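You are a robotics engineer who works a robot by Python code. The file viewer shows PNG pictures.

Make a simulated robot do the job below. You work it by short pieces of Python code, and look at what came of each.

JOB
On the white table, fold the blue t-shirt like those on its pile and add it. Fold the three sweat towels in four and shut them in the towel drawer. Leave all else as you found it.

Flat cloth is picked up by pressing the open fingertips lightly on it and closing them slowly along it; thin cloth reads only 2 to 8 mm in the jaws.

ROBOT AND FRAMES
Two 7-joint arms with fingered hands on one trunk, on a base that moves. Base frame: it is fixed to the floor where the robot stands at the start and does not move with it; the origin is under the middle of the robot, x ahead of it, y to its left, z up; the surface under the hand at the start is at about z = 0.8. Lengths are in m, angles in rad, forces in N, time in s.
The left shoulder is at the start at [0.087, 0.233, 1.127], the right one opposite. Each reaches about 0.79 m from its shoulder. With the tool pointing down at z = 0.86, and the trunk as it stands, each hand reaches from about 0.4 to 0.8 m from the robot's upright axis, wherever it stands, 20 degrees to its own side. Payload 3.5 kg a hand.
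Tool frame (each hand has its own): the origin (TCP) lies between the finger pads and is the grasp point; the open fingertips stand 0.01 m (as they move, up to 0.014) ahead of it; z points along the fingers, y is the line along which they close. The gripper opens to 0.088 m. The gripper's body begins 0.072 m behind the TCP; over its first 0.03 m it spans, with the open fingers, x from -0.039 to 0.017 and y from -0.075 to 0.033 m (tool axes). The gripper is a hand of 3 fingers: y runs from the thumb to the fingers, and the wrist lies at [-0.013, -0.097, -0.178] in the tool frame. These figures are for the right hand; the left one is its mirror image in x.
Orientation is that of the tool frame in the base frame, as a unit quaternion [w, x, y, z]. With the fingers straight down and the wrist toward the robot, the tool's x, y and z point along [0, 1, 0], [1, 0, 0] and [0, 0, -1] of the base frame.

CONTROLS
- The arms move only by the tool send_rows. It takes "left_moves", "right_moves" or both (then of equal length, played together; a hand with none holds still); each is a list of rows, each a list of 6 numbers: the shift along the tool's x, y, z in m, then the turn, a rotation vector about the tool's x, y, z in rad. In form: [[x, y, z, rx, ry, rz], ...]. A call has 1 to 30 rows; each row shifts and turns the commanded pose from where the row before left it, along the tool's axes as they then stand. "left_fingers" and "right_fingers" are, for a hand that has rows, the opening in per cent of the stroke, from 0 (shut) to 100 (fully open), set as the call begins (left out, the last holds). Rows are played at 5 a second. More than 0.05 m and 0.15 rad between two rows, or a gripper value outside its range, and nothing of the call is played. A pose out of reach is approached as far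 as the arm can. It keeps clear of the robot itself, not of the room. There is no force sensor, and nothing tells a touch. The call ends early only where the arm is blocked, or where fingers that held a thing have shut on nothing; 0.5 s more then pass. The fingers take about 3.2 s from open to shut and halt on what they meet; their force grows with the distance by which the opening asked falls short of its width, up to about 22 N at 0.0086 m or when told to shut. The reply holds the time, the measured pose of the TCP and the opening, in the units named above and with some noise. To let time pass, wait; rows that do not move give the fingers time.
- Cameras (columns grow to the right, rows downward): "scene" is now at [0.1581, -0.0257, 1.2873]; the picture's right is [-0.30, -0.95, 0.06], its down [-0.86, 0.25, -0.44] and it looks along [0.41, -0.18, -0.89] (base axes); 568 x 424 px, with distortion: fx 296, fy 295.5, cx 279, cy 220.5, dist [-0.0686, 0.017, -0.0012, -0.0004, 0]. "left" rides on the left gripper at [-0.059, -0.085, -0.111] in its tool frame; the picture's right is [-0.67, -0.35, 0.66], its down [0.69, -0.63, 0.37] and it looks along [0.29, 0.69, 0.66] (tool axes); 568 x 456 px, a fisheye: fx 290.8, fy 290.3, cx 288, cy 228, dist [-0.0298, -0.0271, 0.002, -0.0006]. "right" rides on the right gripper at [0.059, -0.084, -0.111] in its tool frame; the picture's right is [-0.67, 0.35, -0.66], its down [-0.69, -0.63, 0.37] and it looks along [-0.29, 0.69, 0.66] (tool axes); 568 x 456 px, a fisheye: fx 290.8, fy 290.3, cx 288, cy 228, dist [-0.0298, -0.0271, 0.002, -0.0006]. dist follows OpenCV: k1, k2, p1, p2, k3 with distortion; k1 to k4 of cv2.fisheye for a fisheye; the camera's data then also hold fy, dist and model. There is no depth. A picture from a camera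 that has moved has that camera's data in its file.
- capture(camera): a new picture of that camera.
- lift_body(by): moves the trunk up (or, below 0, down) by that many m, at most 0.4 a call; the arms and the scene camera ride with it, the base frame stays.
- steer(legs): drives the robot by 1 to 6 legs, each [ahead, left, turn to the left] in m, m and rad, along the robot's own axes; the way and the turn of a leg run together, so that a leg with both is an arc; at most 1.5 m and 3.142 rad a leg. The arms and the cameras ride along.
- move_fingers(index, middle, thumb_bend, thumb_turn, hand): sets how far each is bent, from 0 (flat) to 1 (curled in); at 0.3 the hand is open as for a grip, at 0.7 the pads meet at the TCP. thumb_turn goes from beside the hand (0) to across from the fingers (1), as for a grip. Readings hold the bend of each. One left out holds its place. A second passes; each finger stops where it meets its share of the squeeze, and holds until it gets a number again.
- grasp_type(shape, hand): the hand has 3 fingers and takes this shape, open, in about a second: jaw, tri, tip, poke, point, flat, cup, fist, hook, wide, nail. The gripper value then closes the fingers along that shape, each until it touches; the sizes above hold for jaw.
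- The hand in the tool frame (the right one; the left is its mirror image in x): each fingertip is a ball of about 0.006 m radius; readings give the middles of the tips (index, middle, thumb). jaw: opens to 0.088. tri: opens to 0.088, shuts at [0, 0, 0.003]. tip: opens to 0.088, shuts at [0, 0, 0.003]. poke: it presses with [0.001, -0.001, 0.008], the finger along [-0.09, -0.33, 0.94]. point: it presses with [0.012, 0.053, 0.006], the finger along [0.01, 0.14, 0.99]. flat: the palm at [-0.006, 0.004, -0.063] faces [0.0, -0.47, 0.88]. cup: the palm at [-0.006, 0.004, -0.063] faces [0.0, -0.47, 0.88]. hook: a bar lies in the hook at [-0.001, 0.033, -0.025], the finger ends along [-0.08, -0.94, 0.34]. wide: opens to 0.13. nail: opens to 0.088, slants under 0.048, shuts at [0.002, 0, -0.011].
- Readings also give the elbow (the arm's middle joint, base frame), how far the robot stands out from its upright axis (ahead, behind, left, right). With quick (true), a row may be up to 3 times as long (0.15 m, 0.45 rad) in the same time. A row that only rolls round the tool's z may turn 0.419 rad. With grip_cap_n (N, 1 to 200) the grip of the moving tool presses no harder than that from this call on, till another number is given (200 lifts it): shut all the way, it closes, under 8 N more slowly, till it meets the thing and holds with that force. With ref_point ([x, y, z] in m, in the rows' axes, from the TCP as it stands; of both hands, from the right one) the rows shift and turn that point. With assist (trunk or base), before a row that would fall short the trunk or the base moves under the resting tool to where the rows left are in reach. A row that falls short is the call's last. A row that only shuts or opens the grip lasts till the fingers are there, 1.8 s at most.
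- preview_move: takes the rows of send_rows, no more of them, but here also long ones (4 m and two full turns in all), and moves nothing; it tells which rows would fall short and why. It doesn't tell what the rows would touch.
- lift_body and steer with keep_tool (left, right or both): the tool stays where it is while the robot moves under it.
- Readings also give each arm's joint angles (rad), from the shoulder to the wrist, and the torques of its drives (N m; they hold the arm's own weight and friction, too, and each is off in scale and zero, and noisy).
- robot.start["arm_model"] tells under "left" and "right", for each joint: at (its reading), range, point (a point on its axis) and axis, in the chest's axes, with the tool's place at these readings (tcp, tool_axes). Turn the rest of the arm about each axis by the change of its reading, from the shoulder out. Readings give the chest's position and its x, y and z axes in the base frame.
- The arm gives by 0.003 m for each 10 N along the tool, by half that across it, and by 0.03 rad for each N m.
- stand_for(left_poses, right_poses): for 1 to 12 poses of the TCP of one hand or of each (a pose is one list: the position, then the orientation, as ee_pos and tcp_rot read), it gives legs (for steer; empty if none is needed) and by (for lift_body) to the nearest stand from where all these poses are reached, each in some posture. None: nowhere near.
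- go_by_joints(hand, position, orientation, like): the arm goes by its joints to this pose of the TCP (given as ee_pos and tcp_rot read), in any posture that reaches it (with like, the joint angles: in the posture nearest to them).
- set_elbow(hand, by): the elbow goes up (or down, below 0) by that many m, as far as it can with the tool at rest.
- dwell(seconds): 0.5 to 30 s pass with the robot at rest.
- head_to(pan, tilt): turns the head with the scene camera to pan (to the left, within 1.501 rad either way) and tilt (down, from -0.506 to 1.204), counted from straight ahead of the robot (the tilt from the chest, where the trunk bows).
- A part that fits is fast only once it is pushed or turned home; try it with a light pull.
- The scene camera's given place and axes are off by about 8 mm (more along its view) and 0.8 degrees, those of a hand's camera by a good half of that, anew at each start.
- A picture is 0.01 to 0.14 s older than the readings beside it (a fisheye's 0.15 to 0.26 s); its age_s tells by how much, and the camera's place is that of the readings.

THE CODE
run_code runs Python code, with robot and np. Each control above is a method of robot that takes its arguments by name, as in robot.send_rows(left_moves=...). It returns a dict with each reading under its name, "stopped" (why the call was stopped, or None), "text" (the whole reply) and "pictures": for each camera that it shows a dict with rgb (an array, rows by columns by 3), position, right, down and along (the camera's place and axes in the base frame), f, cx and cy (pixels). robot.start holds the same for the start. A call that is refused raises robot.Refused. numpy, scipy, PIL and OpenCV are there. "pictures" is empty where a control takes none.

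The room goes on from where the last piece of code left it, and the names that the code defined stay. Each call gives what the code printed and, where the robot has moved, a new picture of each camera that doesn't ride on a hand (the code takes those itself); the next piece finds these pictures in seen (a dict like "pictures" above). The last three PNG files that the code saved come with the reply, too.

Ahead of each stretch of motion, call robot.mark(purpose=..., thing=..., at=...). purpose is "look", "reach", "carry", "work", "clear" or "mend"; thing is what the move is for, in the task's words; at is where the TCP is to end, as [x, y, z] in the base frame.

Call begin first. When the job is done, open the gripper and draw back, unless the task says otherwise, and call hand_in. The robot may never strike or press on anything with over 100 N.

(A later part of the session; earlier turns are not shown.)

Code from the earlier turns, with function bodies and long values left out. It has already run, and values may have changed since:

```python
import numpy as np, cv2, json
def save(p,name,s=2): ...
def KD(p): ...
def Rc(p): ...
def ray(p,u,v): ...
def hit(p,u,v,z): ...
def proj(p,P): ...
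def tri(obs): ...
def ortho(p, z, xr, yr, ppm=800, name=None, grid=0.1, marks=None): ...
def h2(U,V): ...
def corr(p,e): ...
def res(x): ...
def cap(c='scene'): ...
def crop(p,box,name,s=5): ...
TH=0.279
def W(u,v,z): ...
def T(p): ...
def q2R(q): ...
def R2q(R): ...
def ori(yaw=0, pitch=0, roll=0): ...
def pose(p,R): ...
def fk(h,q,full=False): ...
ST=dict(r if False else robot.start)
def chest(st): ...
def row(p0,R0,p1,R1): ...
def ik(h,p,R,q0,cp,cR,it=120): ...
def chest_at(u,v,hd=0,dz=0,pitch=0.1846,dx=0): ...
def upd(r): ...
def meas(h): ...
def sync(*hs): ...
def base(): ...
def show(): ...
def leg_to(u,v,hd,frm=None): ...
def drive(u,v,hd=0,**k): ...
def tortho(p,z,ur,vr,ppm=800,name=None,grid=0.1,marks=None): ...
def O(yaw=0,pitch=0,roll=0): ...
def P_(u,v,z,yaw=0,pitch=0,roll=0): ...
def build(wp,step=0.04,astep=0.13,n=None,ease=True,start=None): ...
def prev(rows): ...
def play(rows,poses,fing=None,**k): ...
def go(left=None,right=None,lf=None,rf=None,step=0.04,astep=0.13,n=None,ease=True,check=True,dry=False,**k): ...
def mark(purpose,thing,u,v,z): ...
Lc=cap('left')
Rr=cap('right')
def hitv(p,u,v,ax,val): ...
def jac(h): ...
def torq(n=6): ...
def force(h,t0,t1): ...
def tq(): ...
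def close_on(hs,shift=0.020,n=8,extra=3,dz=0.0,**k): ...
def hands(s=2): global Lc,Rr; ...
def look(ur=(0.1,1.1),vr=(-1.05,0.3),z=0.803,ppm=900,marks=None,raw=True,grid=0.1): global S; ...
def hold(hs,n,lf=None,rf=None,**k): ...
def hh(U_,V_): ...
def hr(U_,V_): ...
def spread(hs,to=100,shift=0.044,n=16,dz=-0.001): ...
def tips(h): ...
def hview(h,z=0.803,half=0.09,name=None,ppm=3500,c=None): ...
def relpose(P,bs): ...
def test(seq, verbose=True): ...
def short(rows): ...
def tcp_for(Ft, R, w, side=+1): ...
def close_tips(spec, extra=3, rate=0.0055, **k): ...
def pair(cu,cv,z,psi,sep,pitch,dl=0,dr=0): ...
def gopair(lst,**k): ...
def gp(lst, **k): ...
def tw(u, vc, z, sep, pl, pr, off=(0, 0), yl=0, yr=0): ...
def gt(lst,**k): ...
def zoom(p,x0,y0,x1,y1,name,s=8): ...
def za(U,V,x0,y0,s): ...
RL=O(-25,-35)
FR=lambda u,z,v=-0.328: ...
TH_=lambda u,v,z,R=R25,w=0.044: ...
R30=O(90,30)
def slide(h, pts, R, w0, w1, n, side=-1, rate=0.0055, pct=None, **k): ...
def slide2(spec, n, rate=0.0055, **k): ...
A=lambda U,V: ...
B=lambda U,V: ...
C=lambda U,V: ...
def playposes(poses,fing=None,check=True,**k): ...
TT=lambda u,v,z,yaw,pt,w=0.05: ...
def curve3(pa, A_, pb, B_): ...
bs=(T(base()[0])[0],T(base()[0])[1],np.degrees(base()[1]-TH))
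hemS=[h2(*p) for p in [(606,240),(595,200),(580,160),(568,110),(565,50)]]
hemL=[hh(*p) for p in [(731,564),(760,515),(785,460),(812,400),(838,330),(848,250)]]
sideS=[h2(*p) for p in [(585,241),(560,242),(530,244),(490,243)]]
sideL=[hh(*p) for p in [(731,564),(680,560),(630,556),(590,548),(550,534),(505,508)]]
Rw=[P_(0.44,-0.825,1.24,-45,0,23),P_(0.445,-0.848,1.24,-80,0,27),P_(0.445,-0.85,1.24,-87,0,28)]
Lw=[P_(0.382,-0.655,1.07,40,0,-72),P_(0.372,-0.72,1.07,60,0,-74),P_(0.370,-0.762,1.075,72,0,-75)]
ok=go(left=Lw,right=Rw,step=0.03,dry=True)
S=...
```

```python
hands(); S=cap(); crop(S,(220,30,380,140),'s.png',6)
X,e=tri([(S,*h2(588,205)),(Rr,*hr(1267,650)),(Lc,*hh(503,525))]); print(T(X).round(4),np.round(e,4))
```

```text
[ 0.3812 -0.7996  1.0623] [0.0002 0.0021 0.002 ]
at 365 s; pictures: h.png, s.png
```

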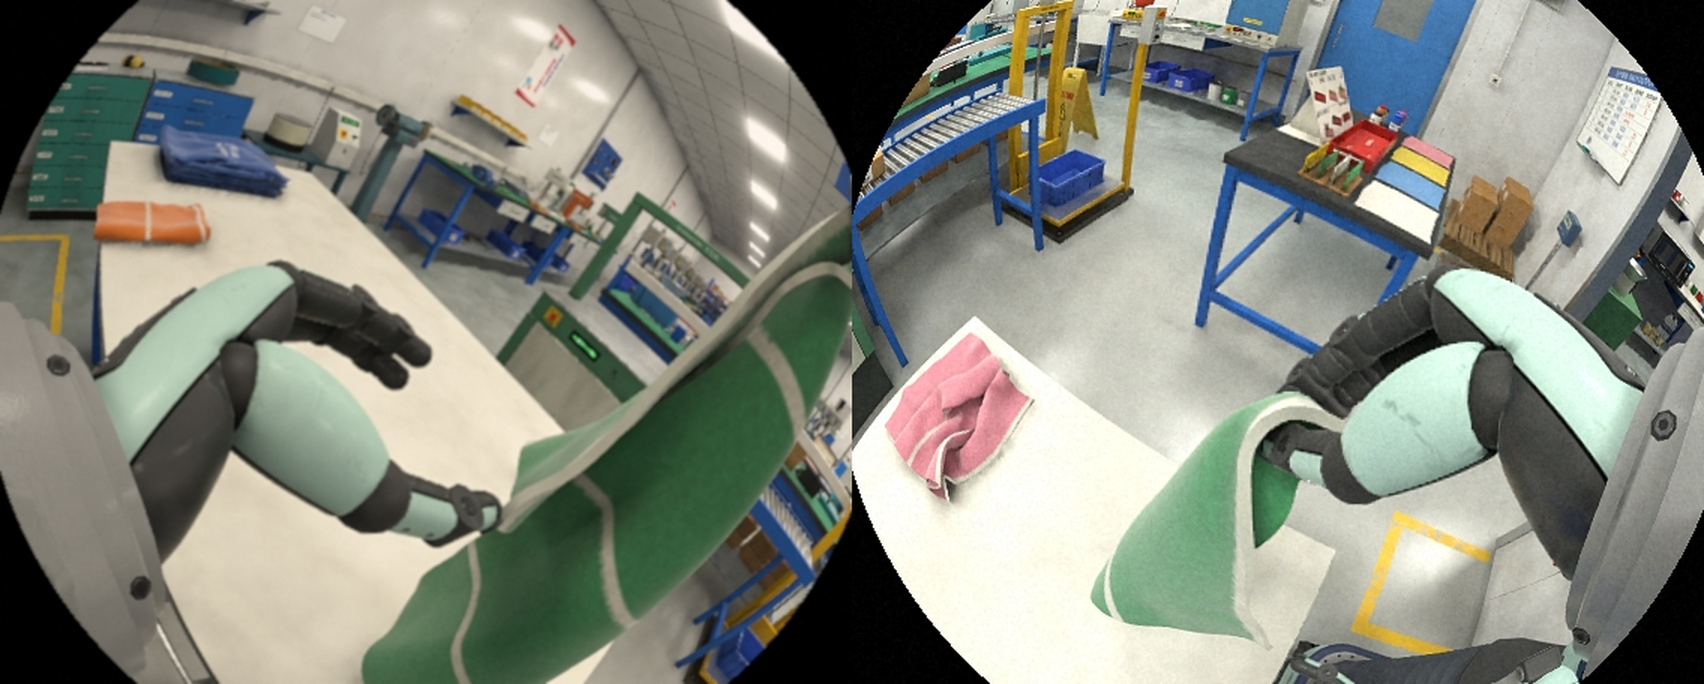

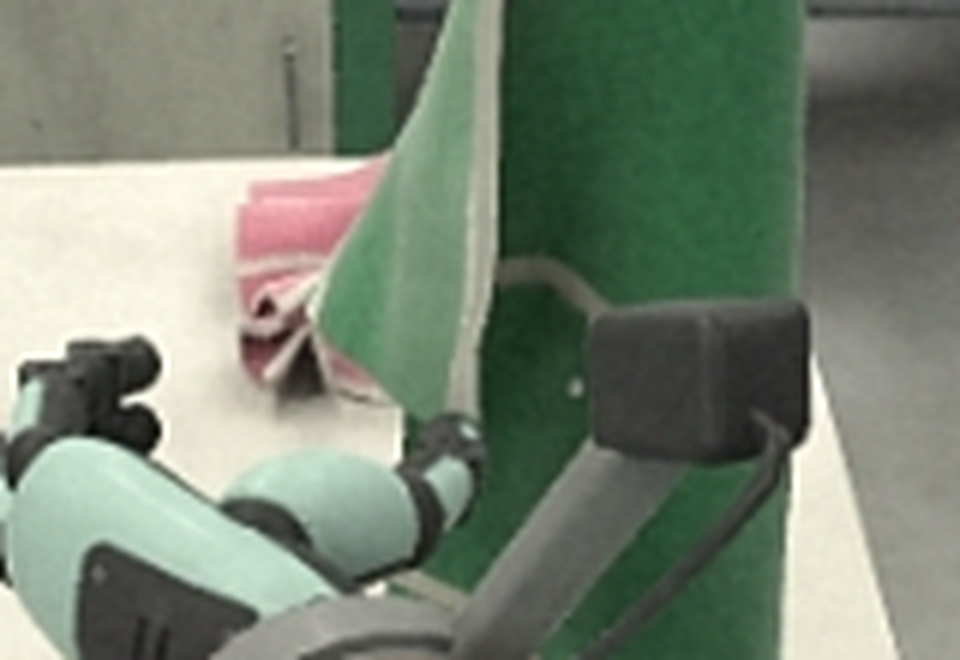

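```python
Lw=[P_(0.371,-0.790,1.077,72,0,-75),P_(0.404,-0.800,1.077,72,0,-75)]
if go(left=Lw,step=0.015,dry=True):
    r=go(left=Lw,step=0.015)
    print(np.round(tips('left'),4)); hands()
```

```text
7 every row is in reach
[[ 0.4183 -0.7694  1.082 ]
 [ 0.4133 -0.7668  1.0684]
 [ 0.3932 -0.8348  1.0776]]
at 367 s; pictures: scene, h.png
```

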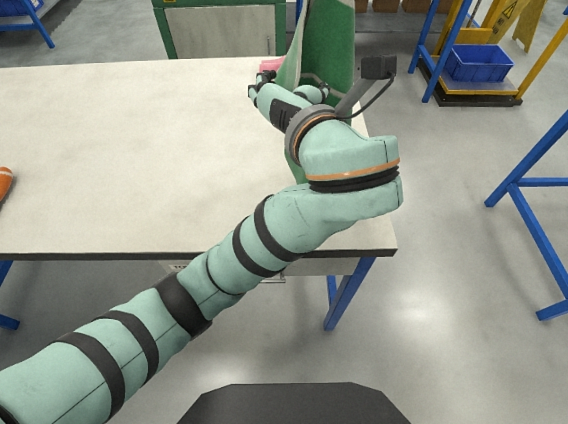

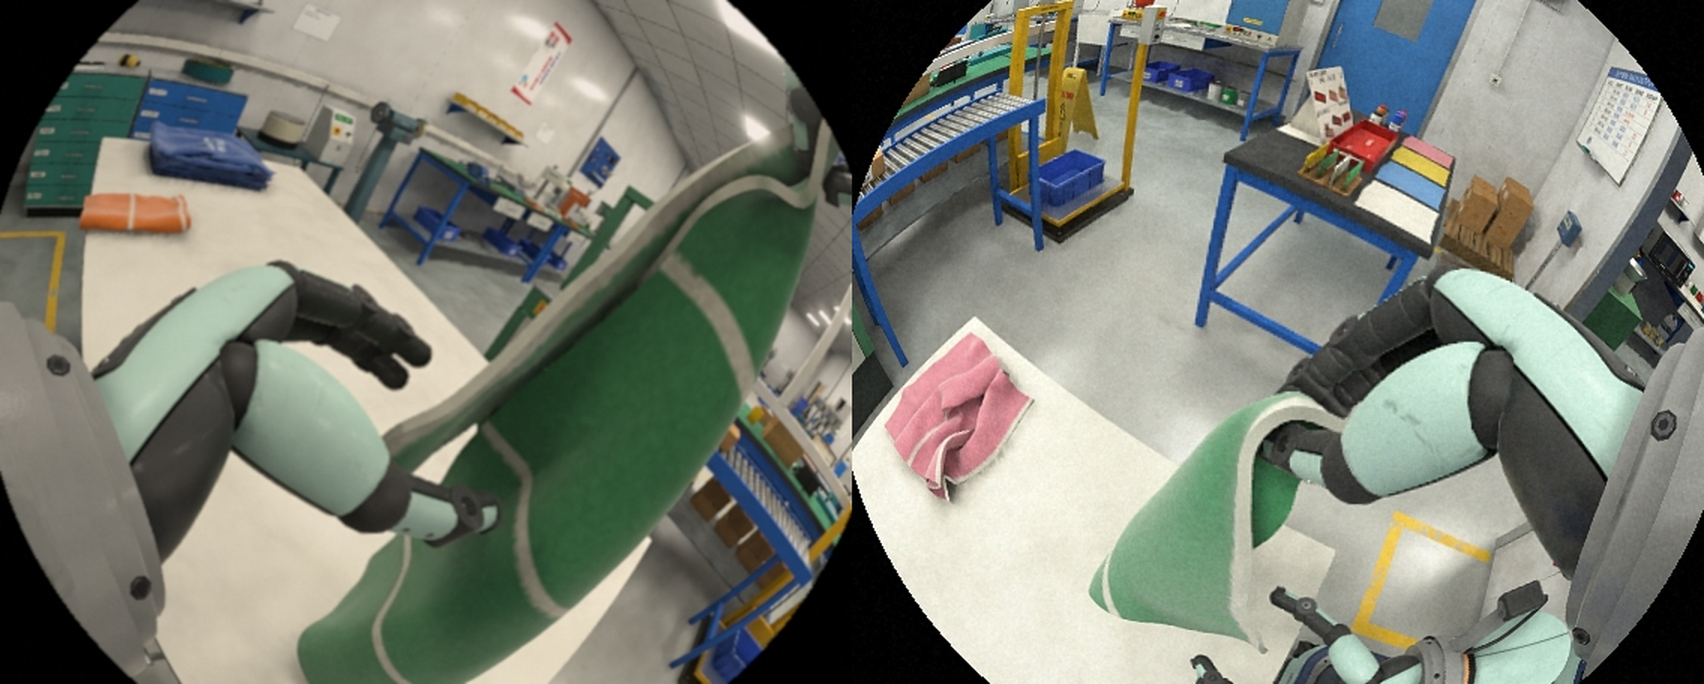

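```python
r=hold(['left'],13,lf=0,grip_cap_n=13)
print(ST['left_gripper_width'],ST['left_fingertips'])
mark('carry','green towel',0.26,-0.38,1.19)
Lw=[P_(0.400,-0.735,1.115,45,0,-55),P_(0.35,-0.69,1.20,12,0,-18),P_(0.262,-0.682,1.205,0,3,0)]
Rw=[P_(0.425,-0.865,1.24,-45,0,20),P_(0.36,-0.885,1.23,-12,0,6),P_(0.262,-0.892,1.20,0,3,0)]
if ST['left_fingertips'][0][1]-ST['left_fingertips'][2][1]>0.009 and go(left=Lw,right=Rw,step=0.03,dry=True):
    r=go(left=Lw,right=Rw,step=0.03)
    r=drive(-0.129,-0.38,0)
    show(); hands(); S=cap(); save(S,'s.png'); print(ST['left_fingertips'],ST['right_fingertips'])
```

```text
0.0 [[-0.0042, 0.0011, 0.0024], [0.0077, 0.0001, 0.0032], [0.0012, -0.0121, 0.0037]]
18 left hand would fall short: row 9, 10, 11, 12, 13, 14, 15, 16, 17, 18 (row 9: the arm would meet the robot's body; short by 0.011 m and 0.07 rad; another posture of the arm reaches the last pose; with assist the robot looks for a place from which the rows are in reach)
at 373 s; pictures: scene
```

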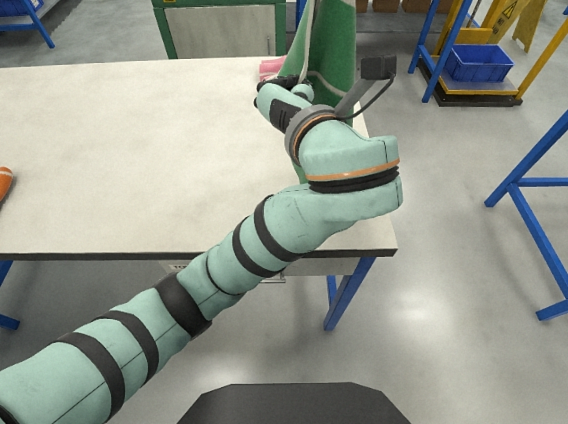

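```python
c1=([P_(0.41,-0.725,1.105,45,0,-58),P_(0.42,-0.67,1.17,15,0,-28),P_(0.42,-0.66,1.225,0,3,0)],[P_(0.435,-0.86,1.24,-50,0,22),P_(0.425,-0.868,1.235,-15,0,10),P_(0.42,-0.87,1.222,0,3,0)])
print(go(left=c1[0],right=c1[1],step=0.03,dry=True))
c2=(c1[0]+[P_(0.34,-0.665,1.222,0,3,0),P_(0.262,-0.675,1.205,0,3,0)],c1[1]+[P_(0.34,-0.875,1.218,0,3,0),P_(0.262,-0.885,1.20,0,3,0)])
print(go(left=c2[0],right=c2[1],step=0.03,dry=True))
```

```text
17 left hand would fall short: row 10, 11, 12, 13, 14, 15, 16, 17 (row 10: the arm would meet the robot's body; short by 0.015 m and 0.122 rad; another posture of the arm reaches the last pose; with assist the robot looks for a place from which the rows are in reach)
False
23 left hand would fall short: row 10, 11, 12, 13, 14, 15, 16, 17, 18, 19, 20, 21, 22, 23 (row 10: the arm would meet the robot's body; short by 0.012 m and 0.087 rad; another posture of the arm reaches the last pose; with assist the robot looks for a place from which the rows are in reach)
False
at 373 s; pictures: scene
```

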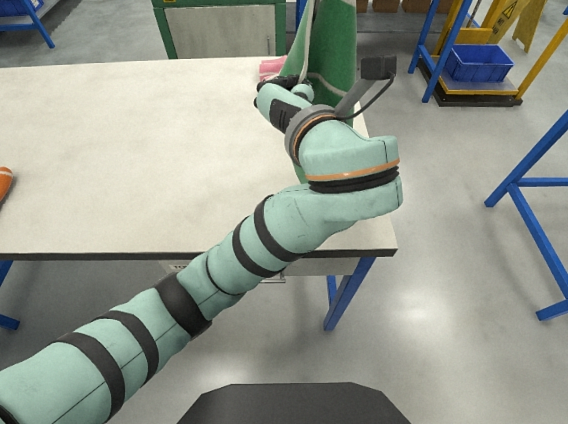

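```python
cands=[
 ([P_(0.39,-0.70,1.08,45,0,-70),P_(0.39,-0.635,1.12,15,0,-55),P_(0.37,-0.64,1.20,0,2,-20),P_(0.265,-0.665,1.205,0,3,0)],
  [P_(0.425,-0.825,1.235,-55,0,22),P_(0.405,-0.81,1.235,-20,0,12),P_(0.37,-0.845,1.225,-3,2,4),P_(0.265,-0.875,1.20,0,3,0)]),
 ([P_(0.39,-0.70,1.08,35,0,-70),P_(0.39,-0.635,1.12,-5,0,-55),P_(0.37,-0.64,1.20,-10,2,-20),P_(0.265,-0.665,1.205,0,3,0)],
  [P_(0.425,-0.825,1.235,-55,0,22),P_(0.405,-0.81,1.235,-20,0,12),P_(0.37,-0.845,1.225,-3,2,4),P_(0.265,-0.875,1.20,0,3,0)]),
 ([P_(0.40,-0.72,1.08,40,-10,-50),P_(0.40,-0.65,1.10,10,-10,-20),P_(0.37,-0.64,1.19,0,0,0),P_(0.265,-0.665,1.205,0,3,0)],
  [P_(0.425,-0.835,1.235,-55,0,22),P_(0.405,-0.815,1.22,-20,0,12),P_(0.37,-0.845,1.22,-3,2,4),P_(0.265,-0.875,1.20,0,3,0)])]
for c in cands: print(go(left=c[0],right=c[1],step=0.03,dry=True))
```

```text
21 every row is in reach
True
22 every row is in reach
True
22 left hand would fall short: row 8, 9, 10, 11, 12, 13, 14, 15, 16, 17, 18, 19, 20, 21, 22 (row 8: the arm would meet the robot's body; short by 0.006 m and 0.052 rad; another posture of the arm reaches the last pose; with assist the robot looks for a place from which the rows are in reach)
False
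at 373 s; pictures: scene
```

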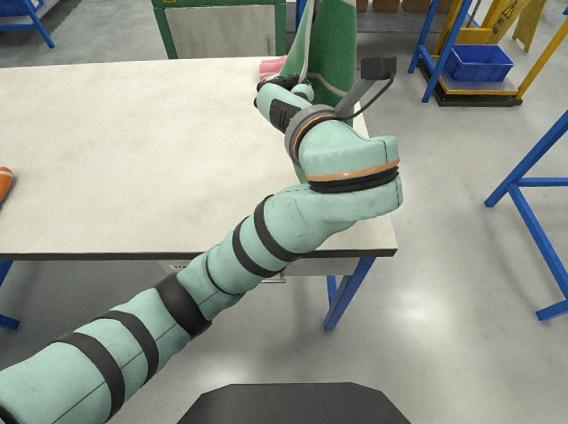

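```python
Lw=[P_(0.39,-0.70,1.085,45,0,-70),P_(0.39,-0.635,1.125,15,0,-55),P_(0.37,-0.64,1.20,0,2,-20),P_(0.265,-0.668,1.205,0,3,0)]
Rw=[P_(0.42,-0.81,1.232,-55,0,22),P_(0.402,-0.795,1.23,-20,0,12),P_(0.37,-0.835,1.222,-3,2,4),P_(0.265,-0.868,1.205,0,3,0)]
if go(left=Lw,right=Rw,step=0.03,dry=True):
    r=go(left=Lw,right=Rw,step=0.03)
    r=drive(-0.129,-0.39,0)
    show(); hands(); S=cap(); save(S,'s.png'); print(ST['left_fingertips'],ST['right_fingertips'])
```

```text
21 every row is in reach
t 381.0 base [-0.126 -0.383] -0.002 chest [-0.1   -0.382  1.115] pitch 0.183
  left [ 0.2621 -0.2636  1.2047] cmd [ 0.2621 -0.2636  1.2047] w 0.0 z [ 0.06  0.   -1.  ] y [ 1.   -0.    0.06] elb [0.16 0.02 1.28] q [ 2.1   1.18 -0.89  2.16  2.52 -2.34  2.34]
  right [ 0.2633 -0.4641  1.2057] cmd [ 0.2633 -0.4641  1.2057] w 0.0061 z [ 0.05  0.   -1.  ] y [ 1.   -0.    0.05] elb [ 0.09 -0.76  1.37] q [ 2.69  1.17 -1.61  2.11  2.34 -1.71  2.  ]
[[-0.0042, 0.0011, 0.0024], [0.0077, 0.0001, 0.0032], [-0.0001, -0.0109, 0.0033]] [[0.0039, 0.0082, 0.0035], [-0.0096, 0.0062, 0.0033], [0.0017, -0.0062, 0.0014]]
at 382 s; pictures: scene, h.png, s.png
```

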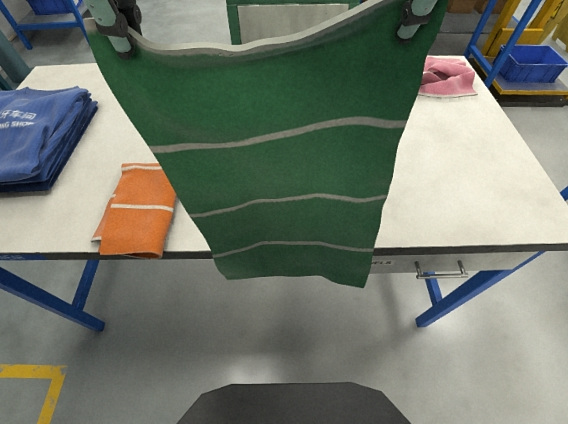

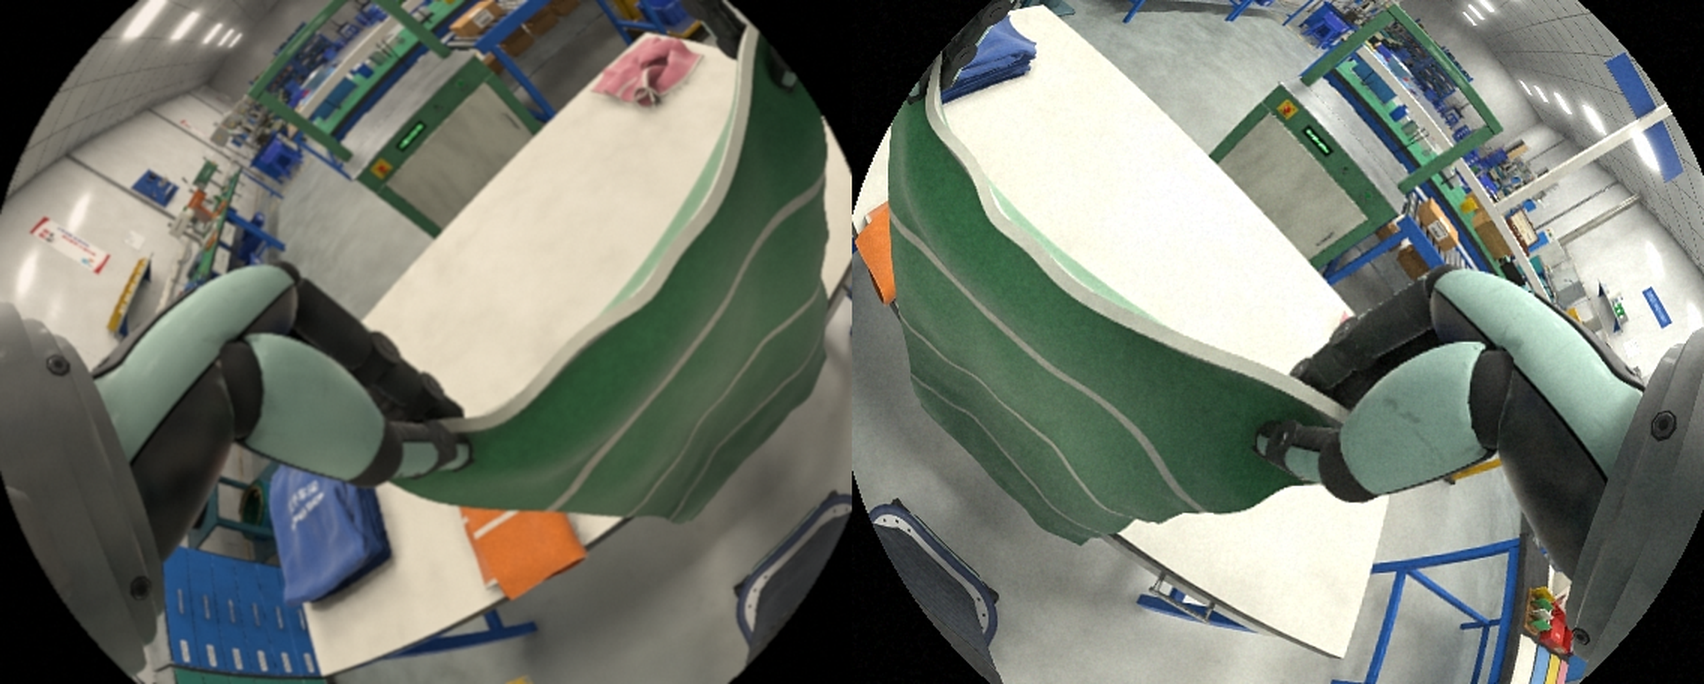

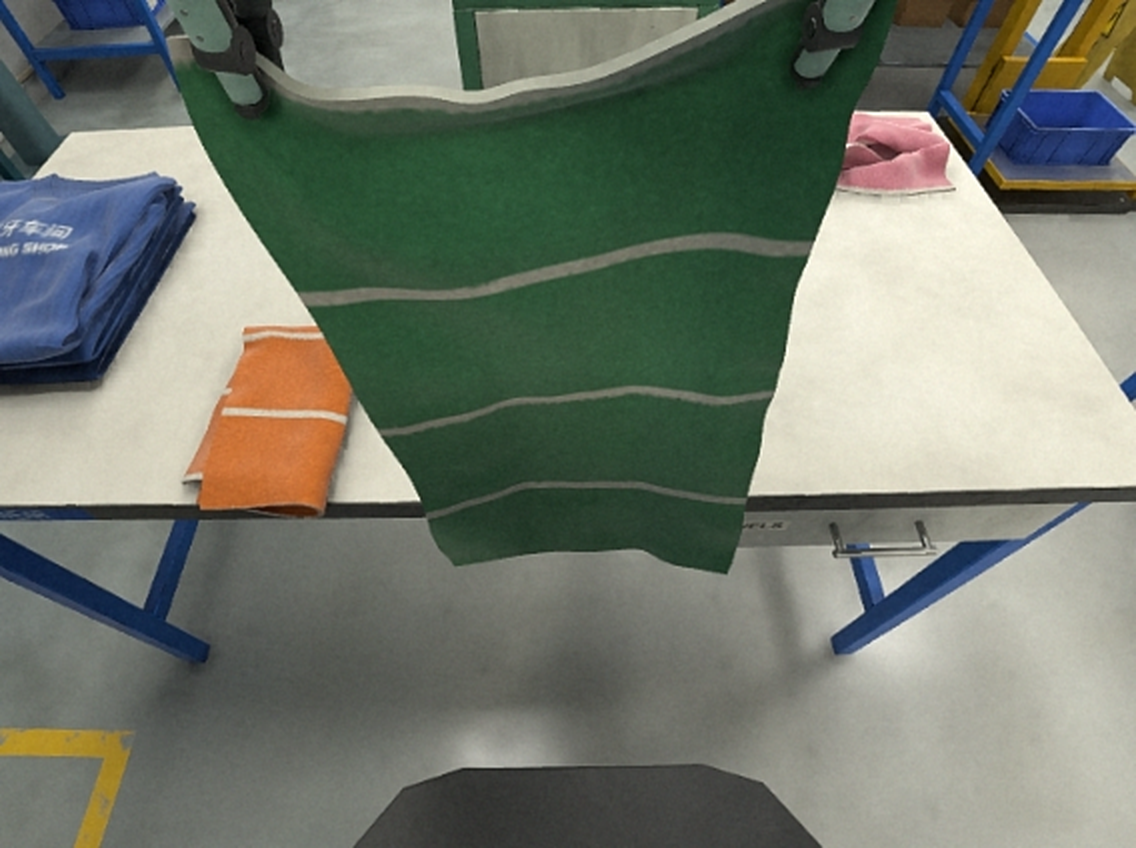

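```python
for n,obs in [('stripe1L',[(S,*h2(303,300)),(Lc,*hh(548,510)),(Rr,*hr(890,213))]),('stripe1R',[(S,*h2(812,249)),(Rr,*hr(1195,512)),(Lc,*hh(826,178))]),
              ('stripe2L',[(S,*h2(382,433)),(Lc,*hh(626,515))]),('stripe2R',[(S,*h2(776,395)),(Rr,*hr(1120,532))]),('cornerL',[(S,*h2(168,38)),(Rr,*hr(935,75))])]:
    X,e=tri(obs); print(n,T(X).round(4),np.round(e,4))
```

```text
stripe1L [ 0.2539 -0.2482  1.1005] [0.0023 0.0022 0.0009]
stripe1R [ 0.2534 -0.4897  1.1248] [0.0021 0.0023 0.0017]
stripe2L [ 0.2557 -0.2562  0.9806] [0.0021 0.0021]
stripe2R [ 0.2423 -0.4935  1.0323] [0.0057 0.0057]
cornerL [ 0.2636 -0.2503  1.2063] [0.012 0.012]
at 382 s; pictures: none, as the robot has not moved
```

```python
VC=-0.385; SEP=0.208; o=(0,0.022)
mark('work','green towel',0.62,VC,1.01)
seq=[(0.28,VC+0.008,1.18,SEP,3,3,o),(0.37,VC,1.172,SEP,3,3,o),(0.48,VC,1.135,SEP,3,3,o),(0.565,VC,1.075,SEP,3,3,o),(0.622,VC,1.012,SEP,8,8,o)]
if gt(seq,step=0.025,dry=True):
    r=gt(seq,step=0.025)
    show(); look(ur=(0.2,0.9),vr=(-0.75,0.0),ppm=1300); hands()
    print(ST['left_fingertips'],ST['right_fingertips'])
```

```text
20 every row is in reach
t 386.4 base [-0.126 -0.383] -0.002 chest [-0.098 -0.384  1.115] pitch 0.185
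  left [ 0.6228 -0.2828  1.0234] cmd [ 0.622 -0.281  1.023] w 0.0 z [ 0.14 -0.   -0.99] y [0.99 0.   0.14] elb [ 0.26 -0.13  1.11] q [ 1.6   0.48 -0.73  0.9   1.12 -1.49  1.08]
  right [ 0.6226 -0.4901  1.0008] cmd [ 0.622 -0.489  1.001] w 0.0062 z [ 0.14 -0.   -0.99] y [0.99 0.   0.14] elb [ 0.25 -0.66  1.19] q [ 1.89  0.62 -1.61  0.92  1.61 -1.04  1.17]
[[-0.0042, 0.0011, 0.0024], [0.0077, 0.0001, 0.0032], [-0.0001, -0.0109, 0.0033]] [[0.0039, 0.0082, 0.0035], [-0.0096, 0.0062, 0.0033], [0.0017, -0.0062, 0.0014]]
at 387 s; pictures: scene, s.png, o.png, h.png
```

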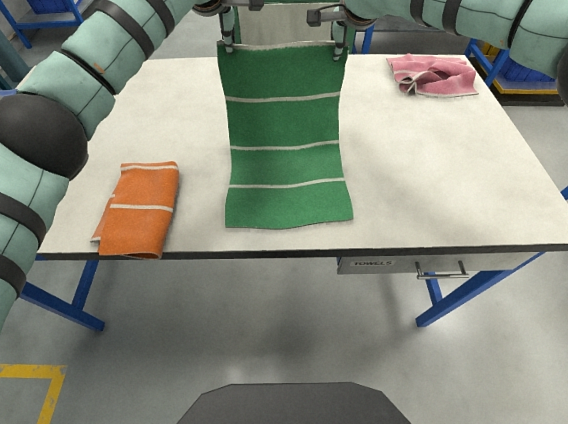

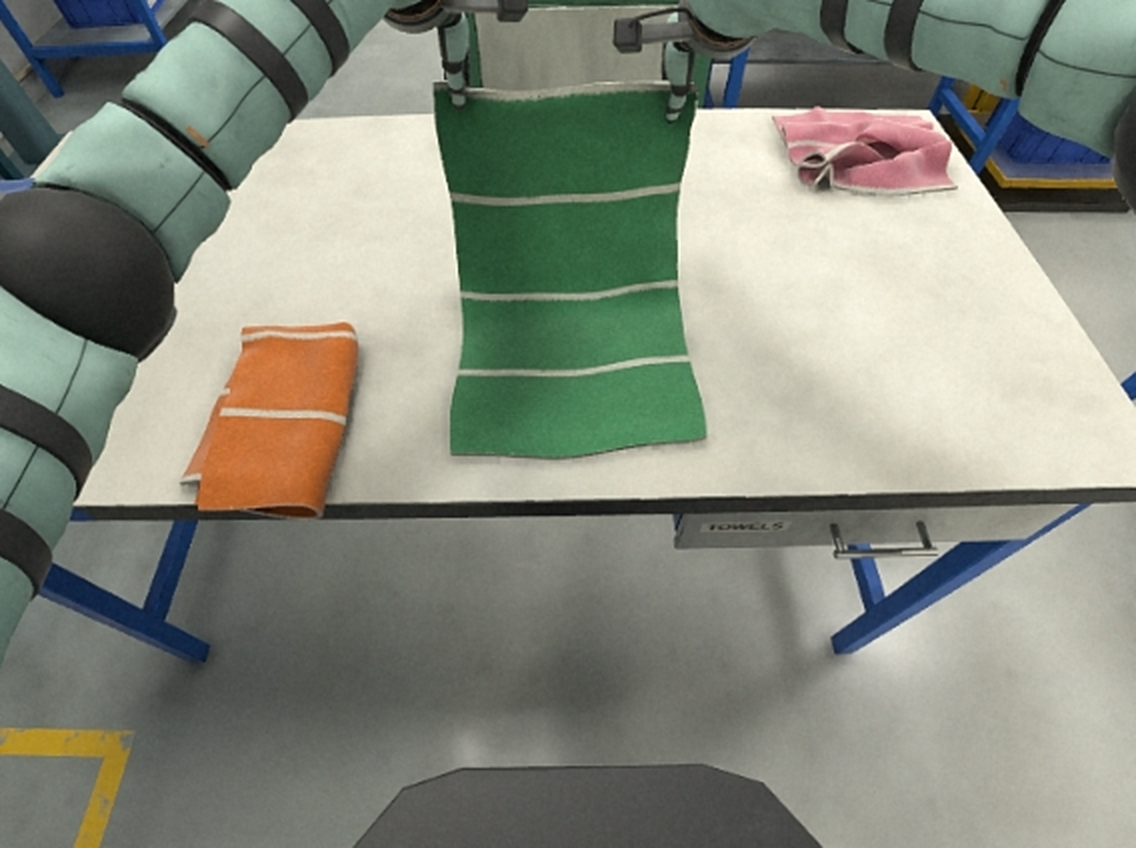

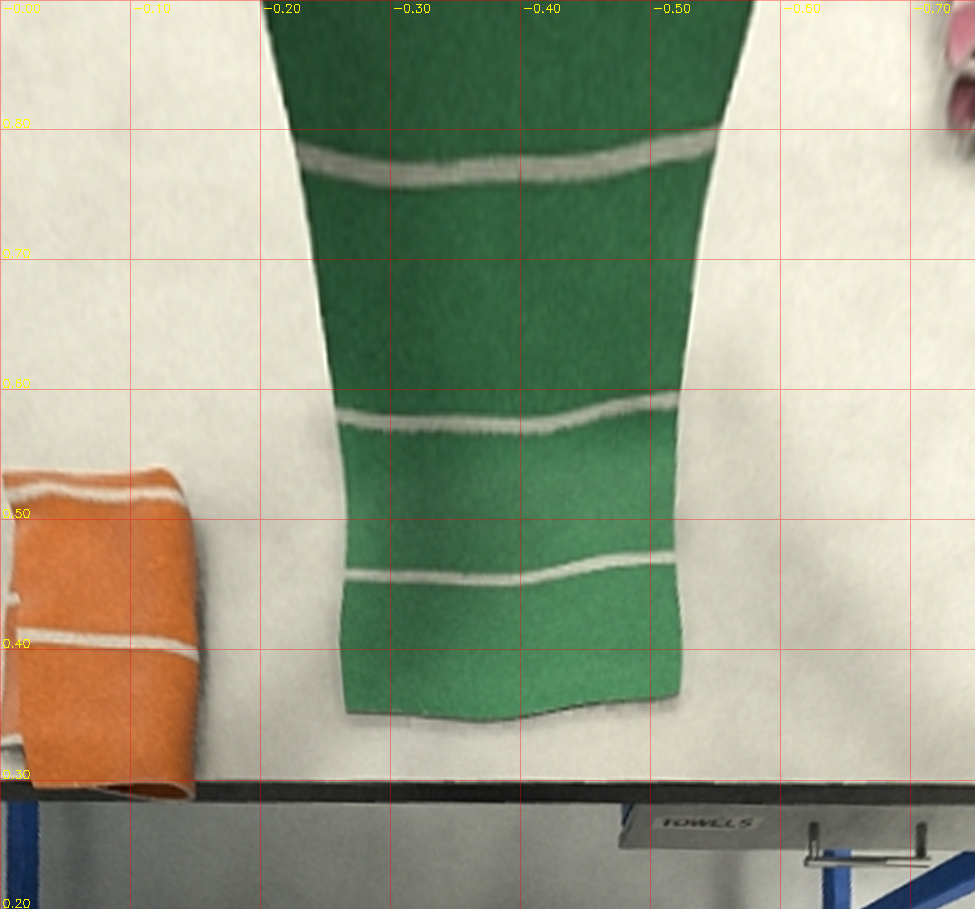

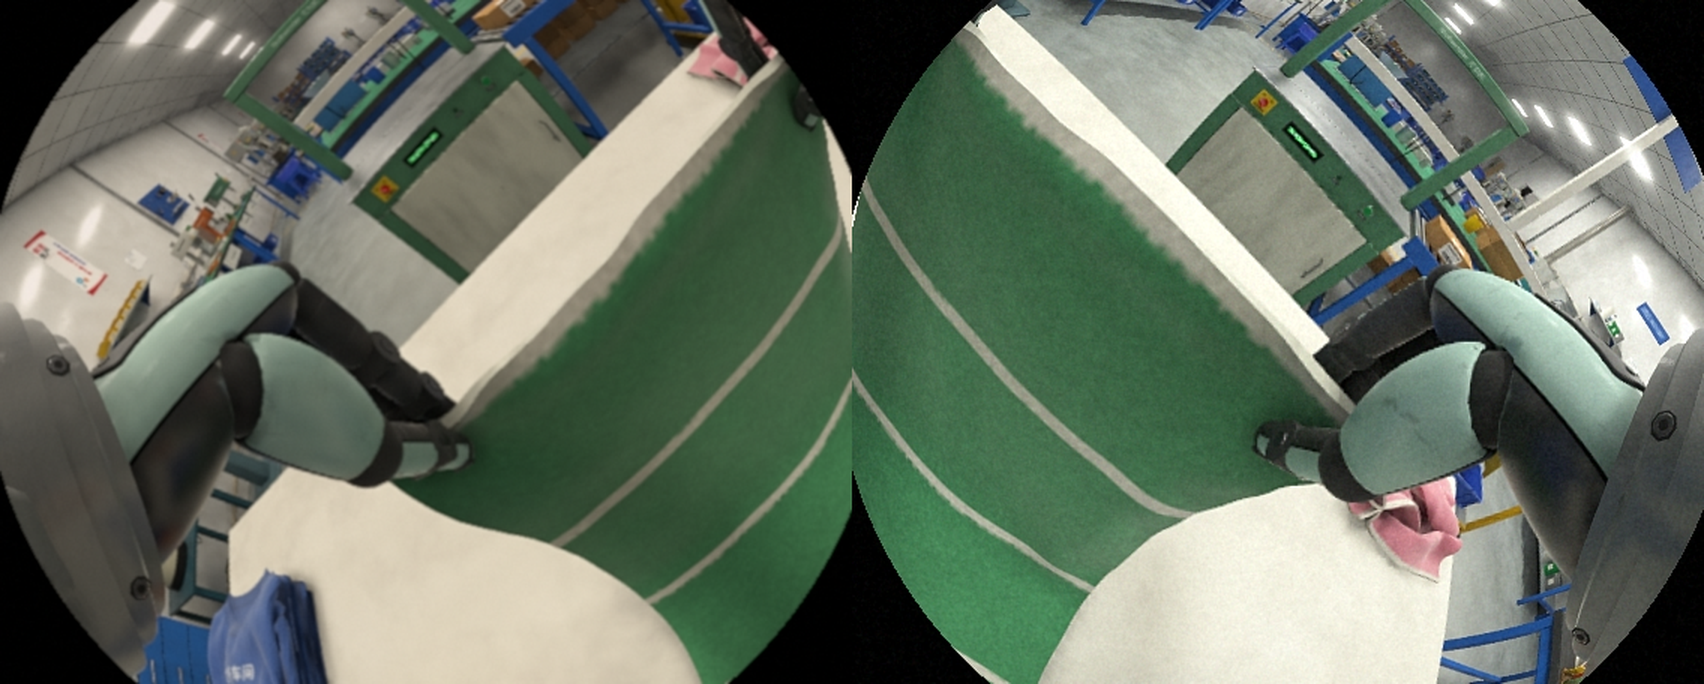

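```python
vl,vr=-0.287,-0.493
mark('work','green towel',0.383,VC,0.838)
Lw=[P_(0.56,-0.284,1.008,0,12),P_(0.485,-0.285,0.985,0,22),P_(0.42,vl,0.925,0,30),P_(0.385,vl,0.87,0,34),P_(0.367,vl,0.838,0,35)]
Rw=[P_(0.57,-0.491,0.987,0,12),P_(0.505,-0.492,0.967,0,22),P_(0.447,vr,0.913,0,30),P_(0.415,vr,0.865,0,34),P_(0.397,vr,0.838,0,35)]
if go(left=Lw,right=Rw,step=0.022,dry=True):
    r=go(left=Lw,right=Rw,step=0.022)
    show(); look(ur=(0.25,0.7),vr=(-0.67,-0.12),ppm=2000,z=0.808,raw=False); hands()
```

```text
18 every row is in reach
t 391.7 base [-0.126 -0.383] -0.002 chest [-0.099 -0.384  1.115] pitch 0.184
  left [ 0.3682 -0.2878  0.8381] cmd [ 0.367 -0.287  0.838] w 0.0 z [ 0.58 -0.   -0.82] y [0.82 0.   0.58] elb [0.13 0.01 0.92] q [ 0.78  0.72 -1.13  2.18  0.15 -1.81  2.01]
  right [ 0.3965 -0.494   0.8379] cmd [ 0.397 -0.493  0.838] w 0.0064 z [ 0.57  0.   -0.82] y [0.82 0.   0.57] elb [ 0.22 -0.76  1.06] q [ 1.4   0.85 -1.76  2.12  0.45 -1.88  2.62]
at 392 s; pictures: scene, o.png, h.png
```

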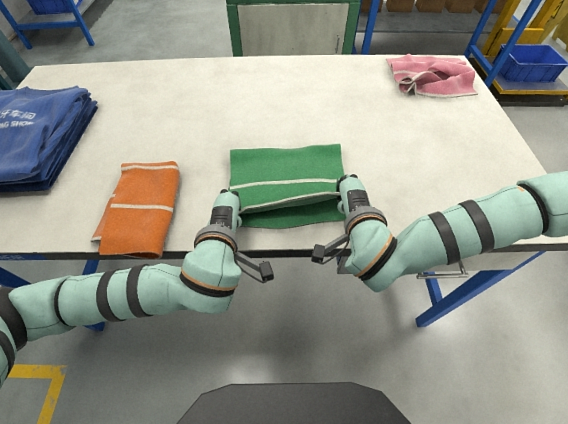

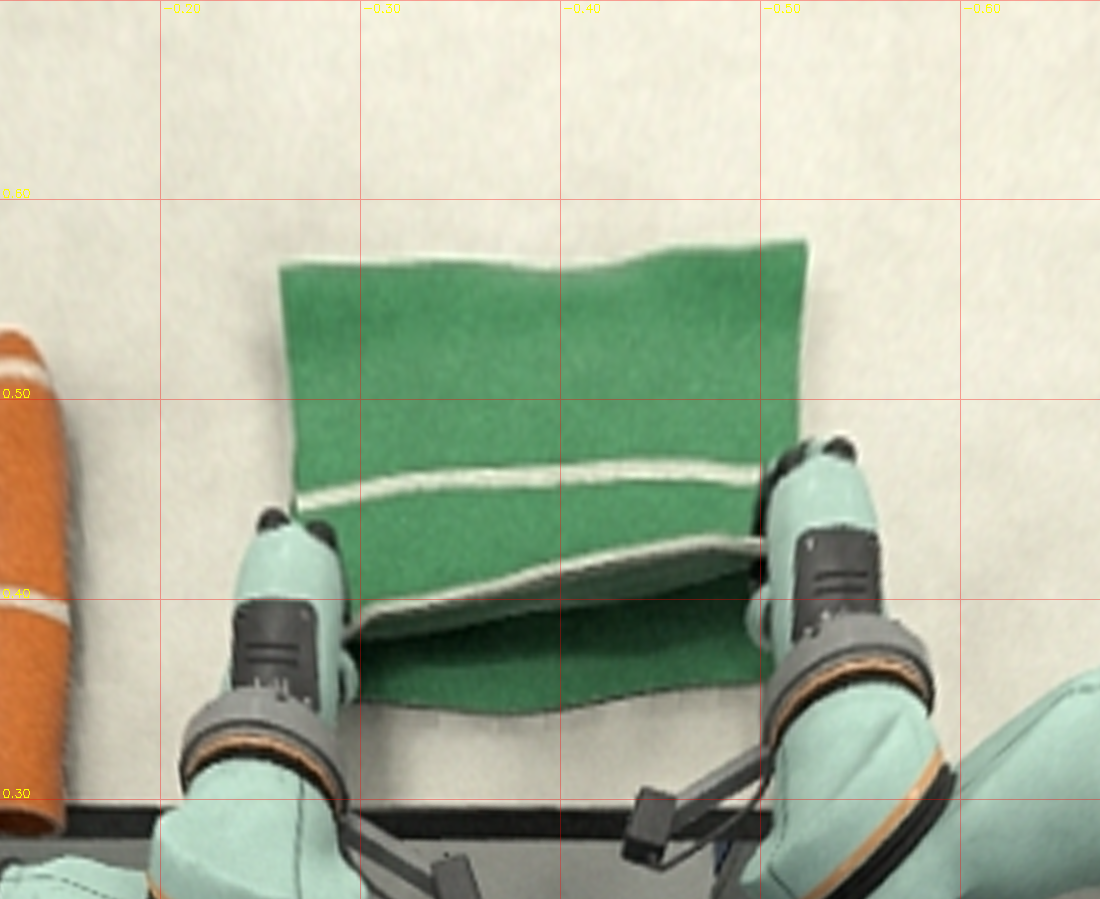

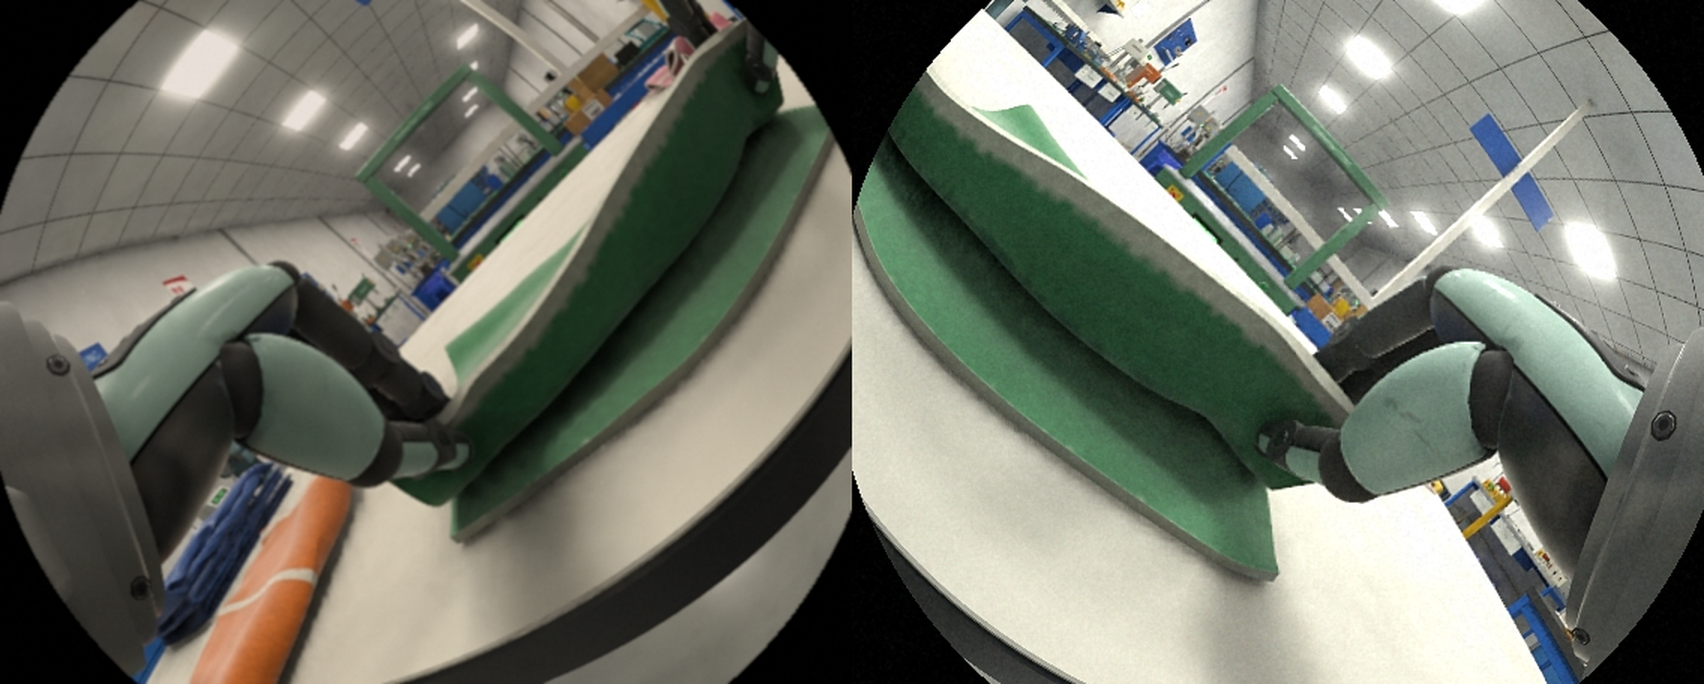

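```python
R42=O(0,42)
r=go(left=[P_(0.366,vl,0.828,0,42)],right=[P_(0.394,vr,0.828,0,42)],n=3)
mark('clear','green towel',0.33,VC,0.93)
r=slide2({'left':([(0.363,vl,0.8215),(0.3625,vl,0.820),(0.360,vl,0.819)],R42,0.002,0.04,-1),'right':([(0.391,vr,0.8215),(0.3905,vr,0.820),(0.388,vr,0.819)],R42,0.002,0.04,-1)},6)
Lw=[tcp_for((0.338,vl,0.819),R42,0.04,-1),tcp_for((0.318,vl,0.83),O(0,40),0.04,-1),P_(0.335,-0.30,0.885,-5,25),P_(0.335,-0.315,0.93,-10,10)]
Rw=[tcp_for((0.358,vr,0.819),R42,0.04,-1),tcp_for((0.330,vr,0.828),O(0,40),0.04,-1),P_(0.34,-0.52,0.88,15,28),P_(0.335,-0.565,0.92,35,15)]
if go(left=Lw,right=Rw,step=0.025,dry=True):
    r=go(left=Lw,right=Rw,step=0.025)
show(); look(ur=(0.25,0.7),vr=(-0.67,-0.12),ppm=2000,z=0.808,raw=False); hands()
```

```text
11 every row is in reach
t 397.7 base [-0.126 -0.383] -0.002 chest [-0.1   -0.384  1.115] pitch 0.183
  left [ 0.3355 -0.3163  0.9307] cmd [ 0.335 -0.315  0.93 ] w 0.0394 z [ 0.17 -0.03 -0.99] y [ 0.97 -0.17  0.17] elb [ 0.18 -0.04  0.94] q [ 0.94  0.58 -0.69  2.31  1.22 -2.32  1.86]
  right [ 0.3356 -0.5665  0.9191] cmd [ 0.335 -0.565  0.92 ] w 0.0386 z [ 0.21  0.15 -0.97] y [0.79 0.55 0.26] elb [ 0.1  -0.87  1.22] q [ 1.91  1.52 -2.05  2.36  0.47 -0.54  1.62]
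at 398 s; pictures: scene, o.png, h.png
```

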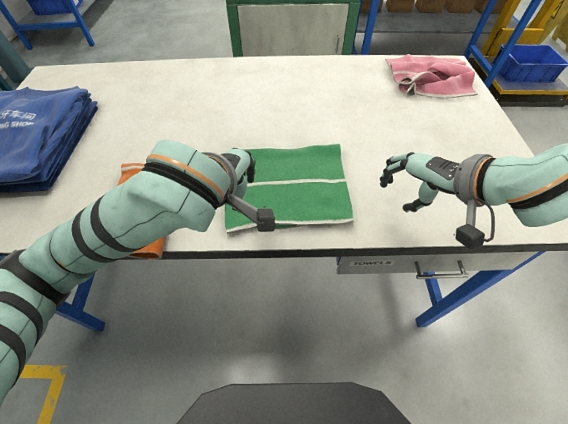

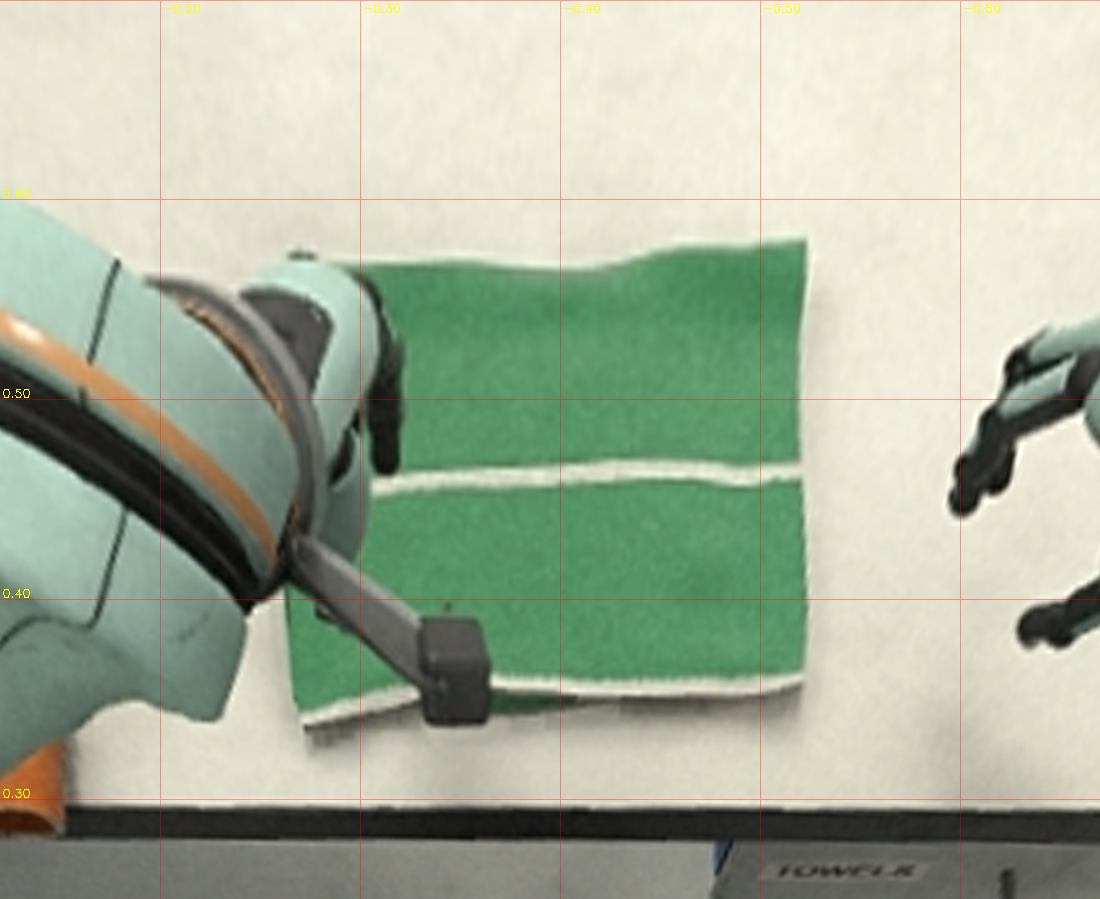

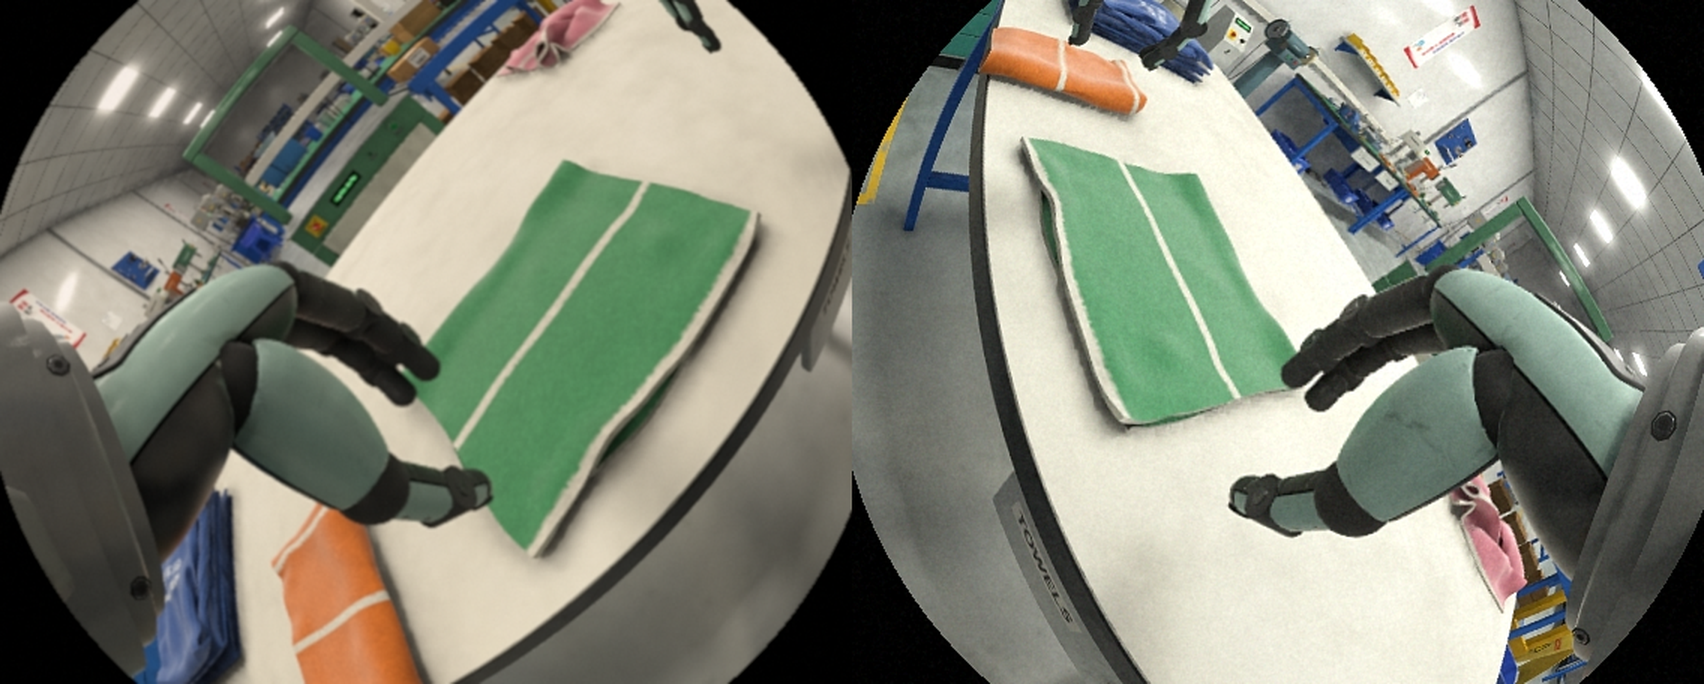

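```python
mark('reach','green towel',0.57,-0.495,0.84)
r=drive(0.035,-0.425,0)
bs=(T(base()[0])[0],T(base()[0])[1],np.degrees(base()[1]-TH)); print(bs)
pl=tcp_for((0.594,-0.505,0.826),RL,0.039); pr=TH_(0.472,-0.556,0.835,R30,0.08)
print(short([(bs,pl,pr),(bs,P_(0.54,-0.478,0.878,-40,-28),P_(0.39,-0.495,0.815,90,30)),(bs,P_(0.54,-0.40,0.905,-85,-3),P_(0.39,-0.41,0.905,90,-5)),(bs,P_(0.54,-0.29,0.835,-115,28),P_(0.38,-0.29,0.835,90,-35)),(bs,P_(0.555,-0.255,0.85,-115,28),P_(0.38,-0.25,0.85,90,-35))]))
Lw=[P_(0.545,-0.44,0.895,-20,-16),pl]; Rw=[P_(0.485,-0.56,0.895,65,24),pr]
if go(left=Lw,right=Rw,dry=True):
    r=go(left=Lw,right=Rw,lf=44,rf=92)
    show(); hands(); look(ur=(0.3,0.66),vr=(-0.62,-0.22),ppm=2500,z=0.812,raw=False,grid=0.02)
    tortho(Lc,0.812,(0.50,0.66),(-0.58,-0.42),5000,'b.png',0.02,marks=tips('left'))
```

```text
(np.float64(0.033151216760609566), np.float64(-0.42277792850063856), np.float64(0.2864788975654087))
every row is in reach
10 every row is in reach
t 402.9 base [ 0.033 -0.423] 0.005 chest [ 0.061 -0.427  1.115] pitch 0.184
  left [ 0.5768 -0.4972  0.8434] cmd [ 0.5766 -0.4969  0.8431] w 0.0389 z [-0.52  0.24 -0.82] y [ 0.74 -0.35 -0.57] elb [ 0.39 -0.29  1.04] q [ 1.49 -0.01 -0.74  0.7   1.53 -1.99  1.06]
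  right [ 0.4721 -0.5175  0.8604] cmd [ 0.472  -0.5177  0.8606] w 0.0782 z [ 0.    0.5  -0.86] y [0.   0.86 0.5 ] elb [ 0.32 -0.88  1.12] q [ 1.4   1.21 -1.66  1.88 -0.19  0.6   1.05]
at 403 s; pictures: scene, h.png, o.png, b.png
```

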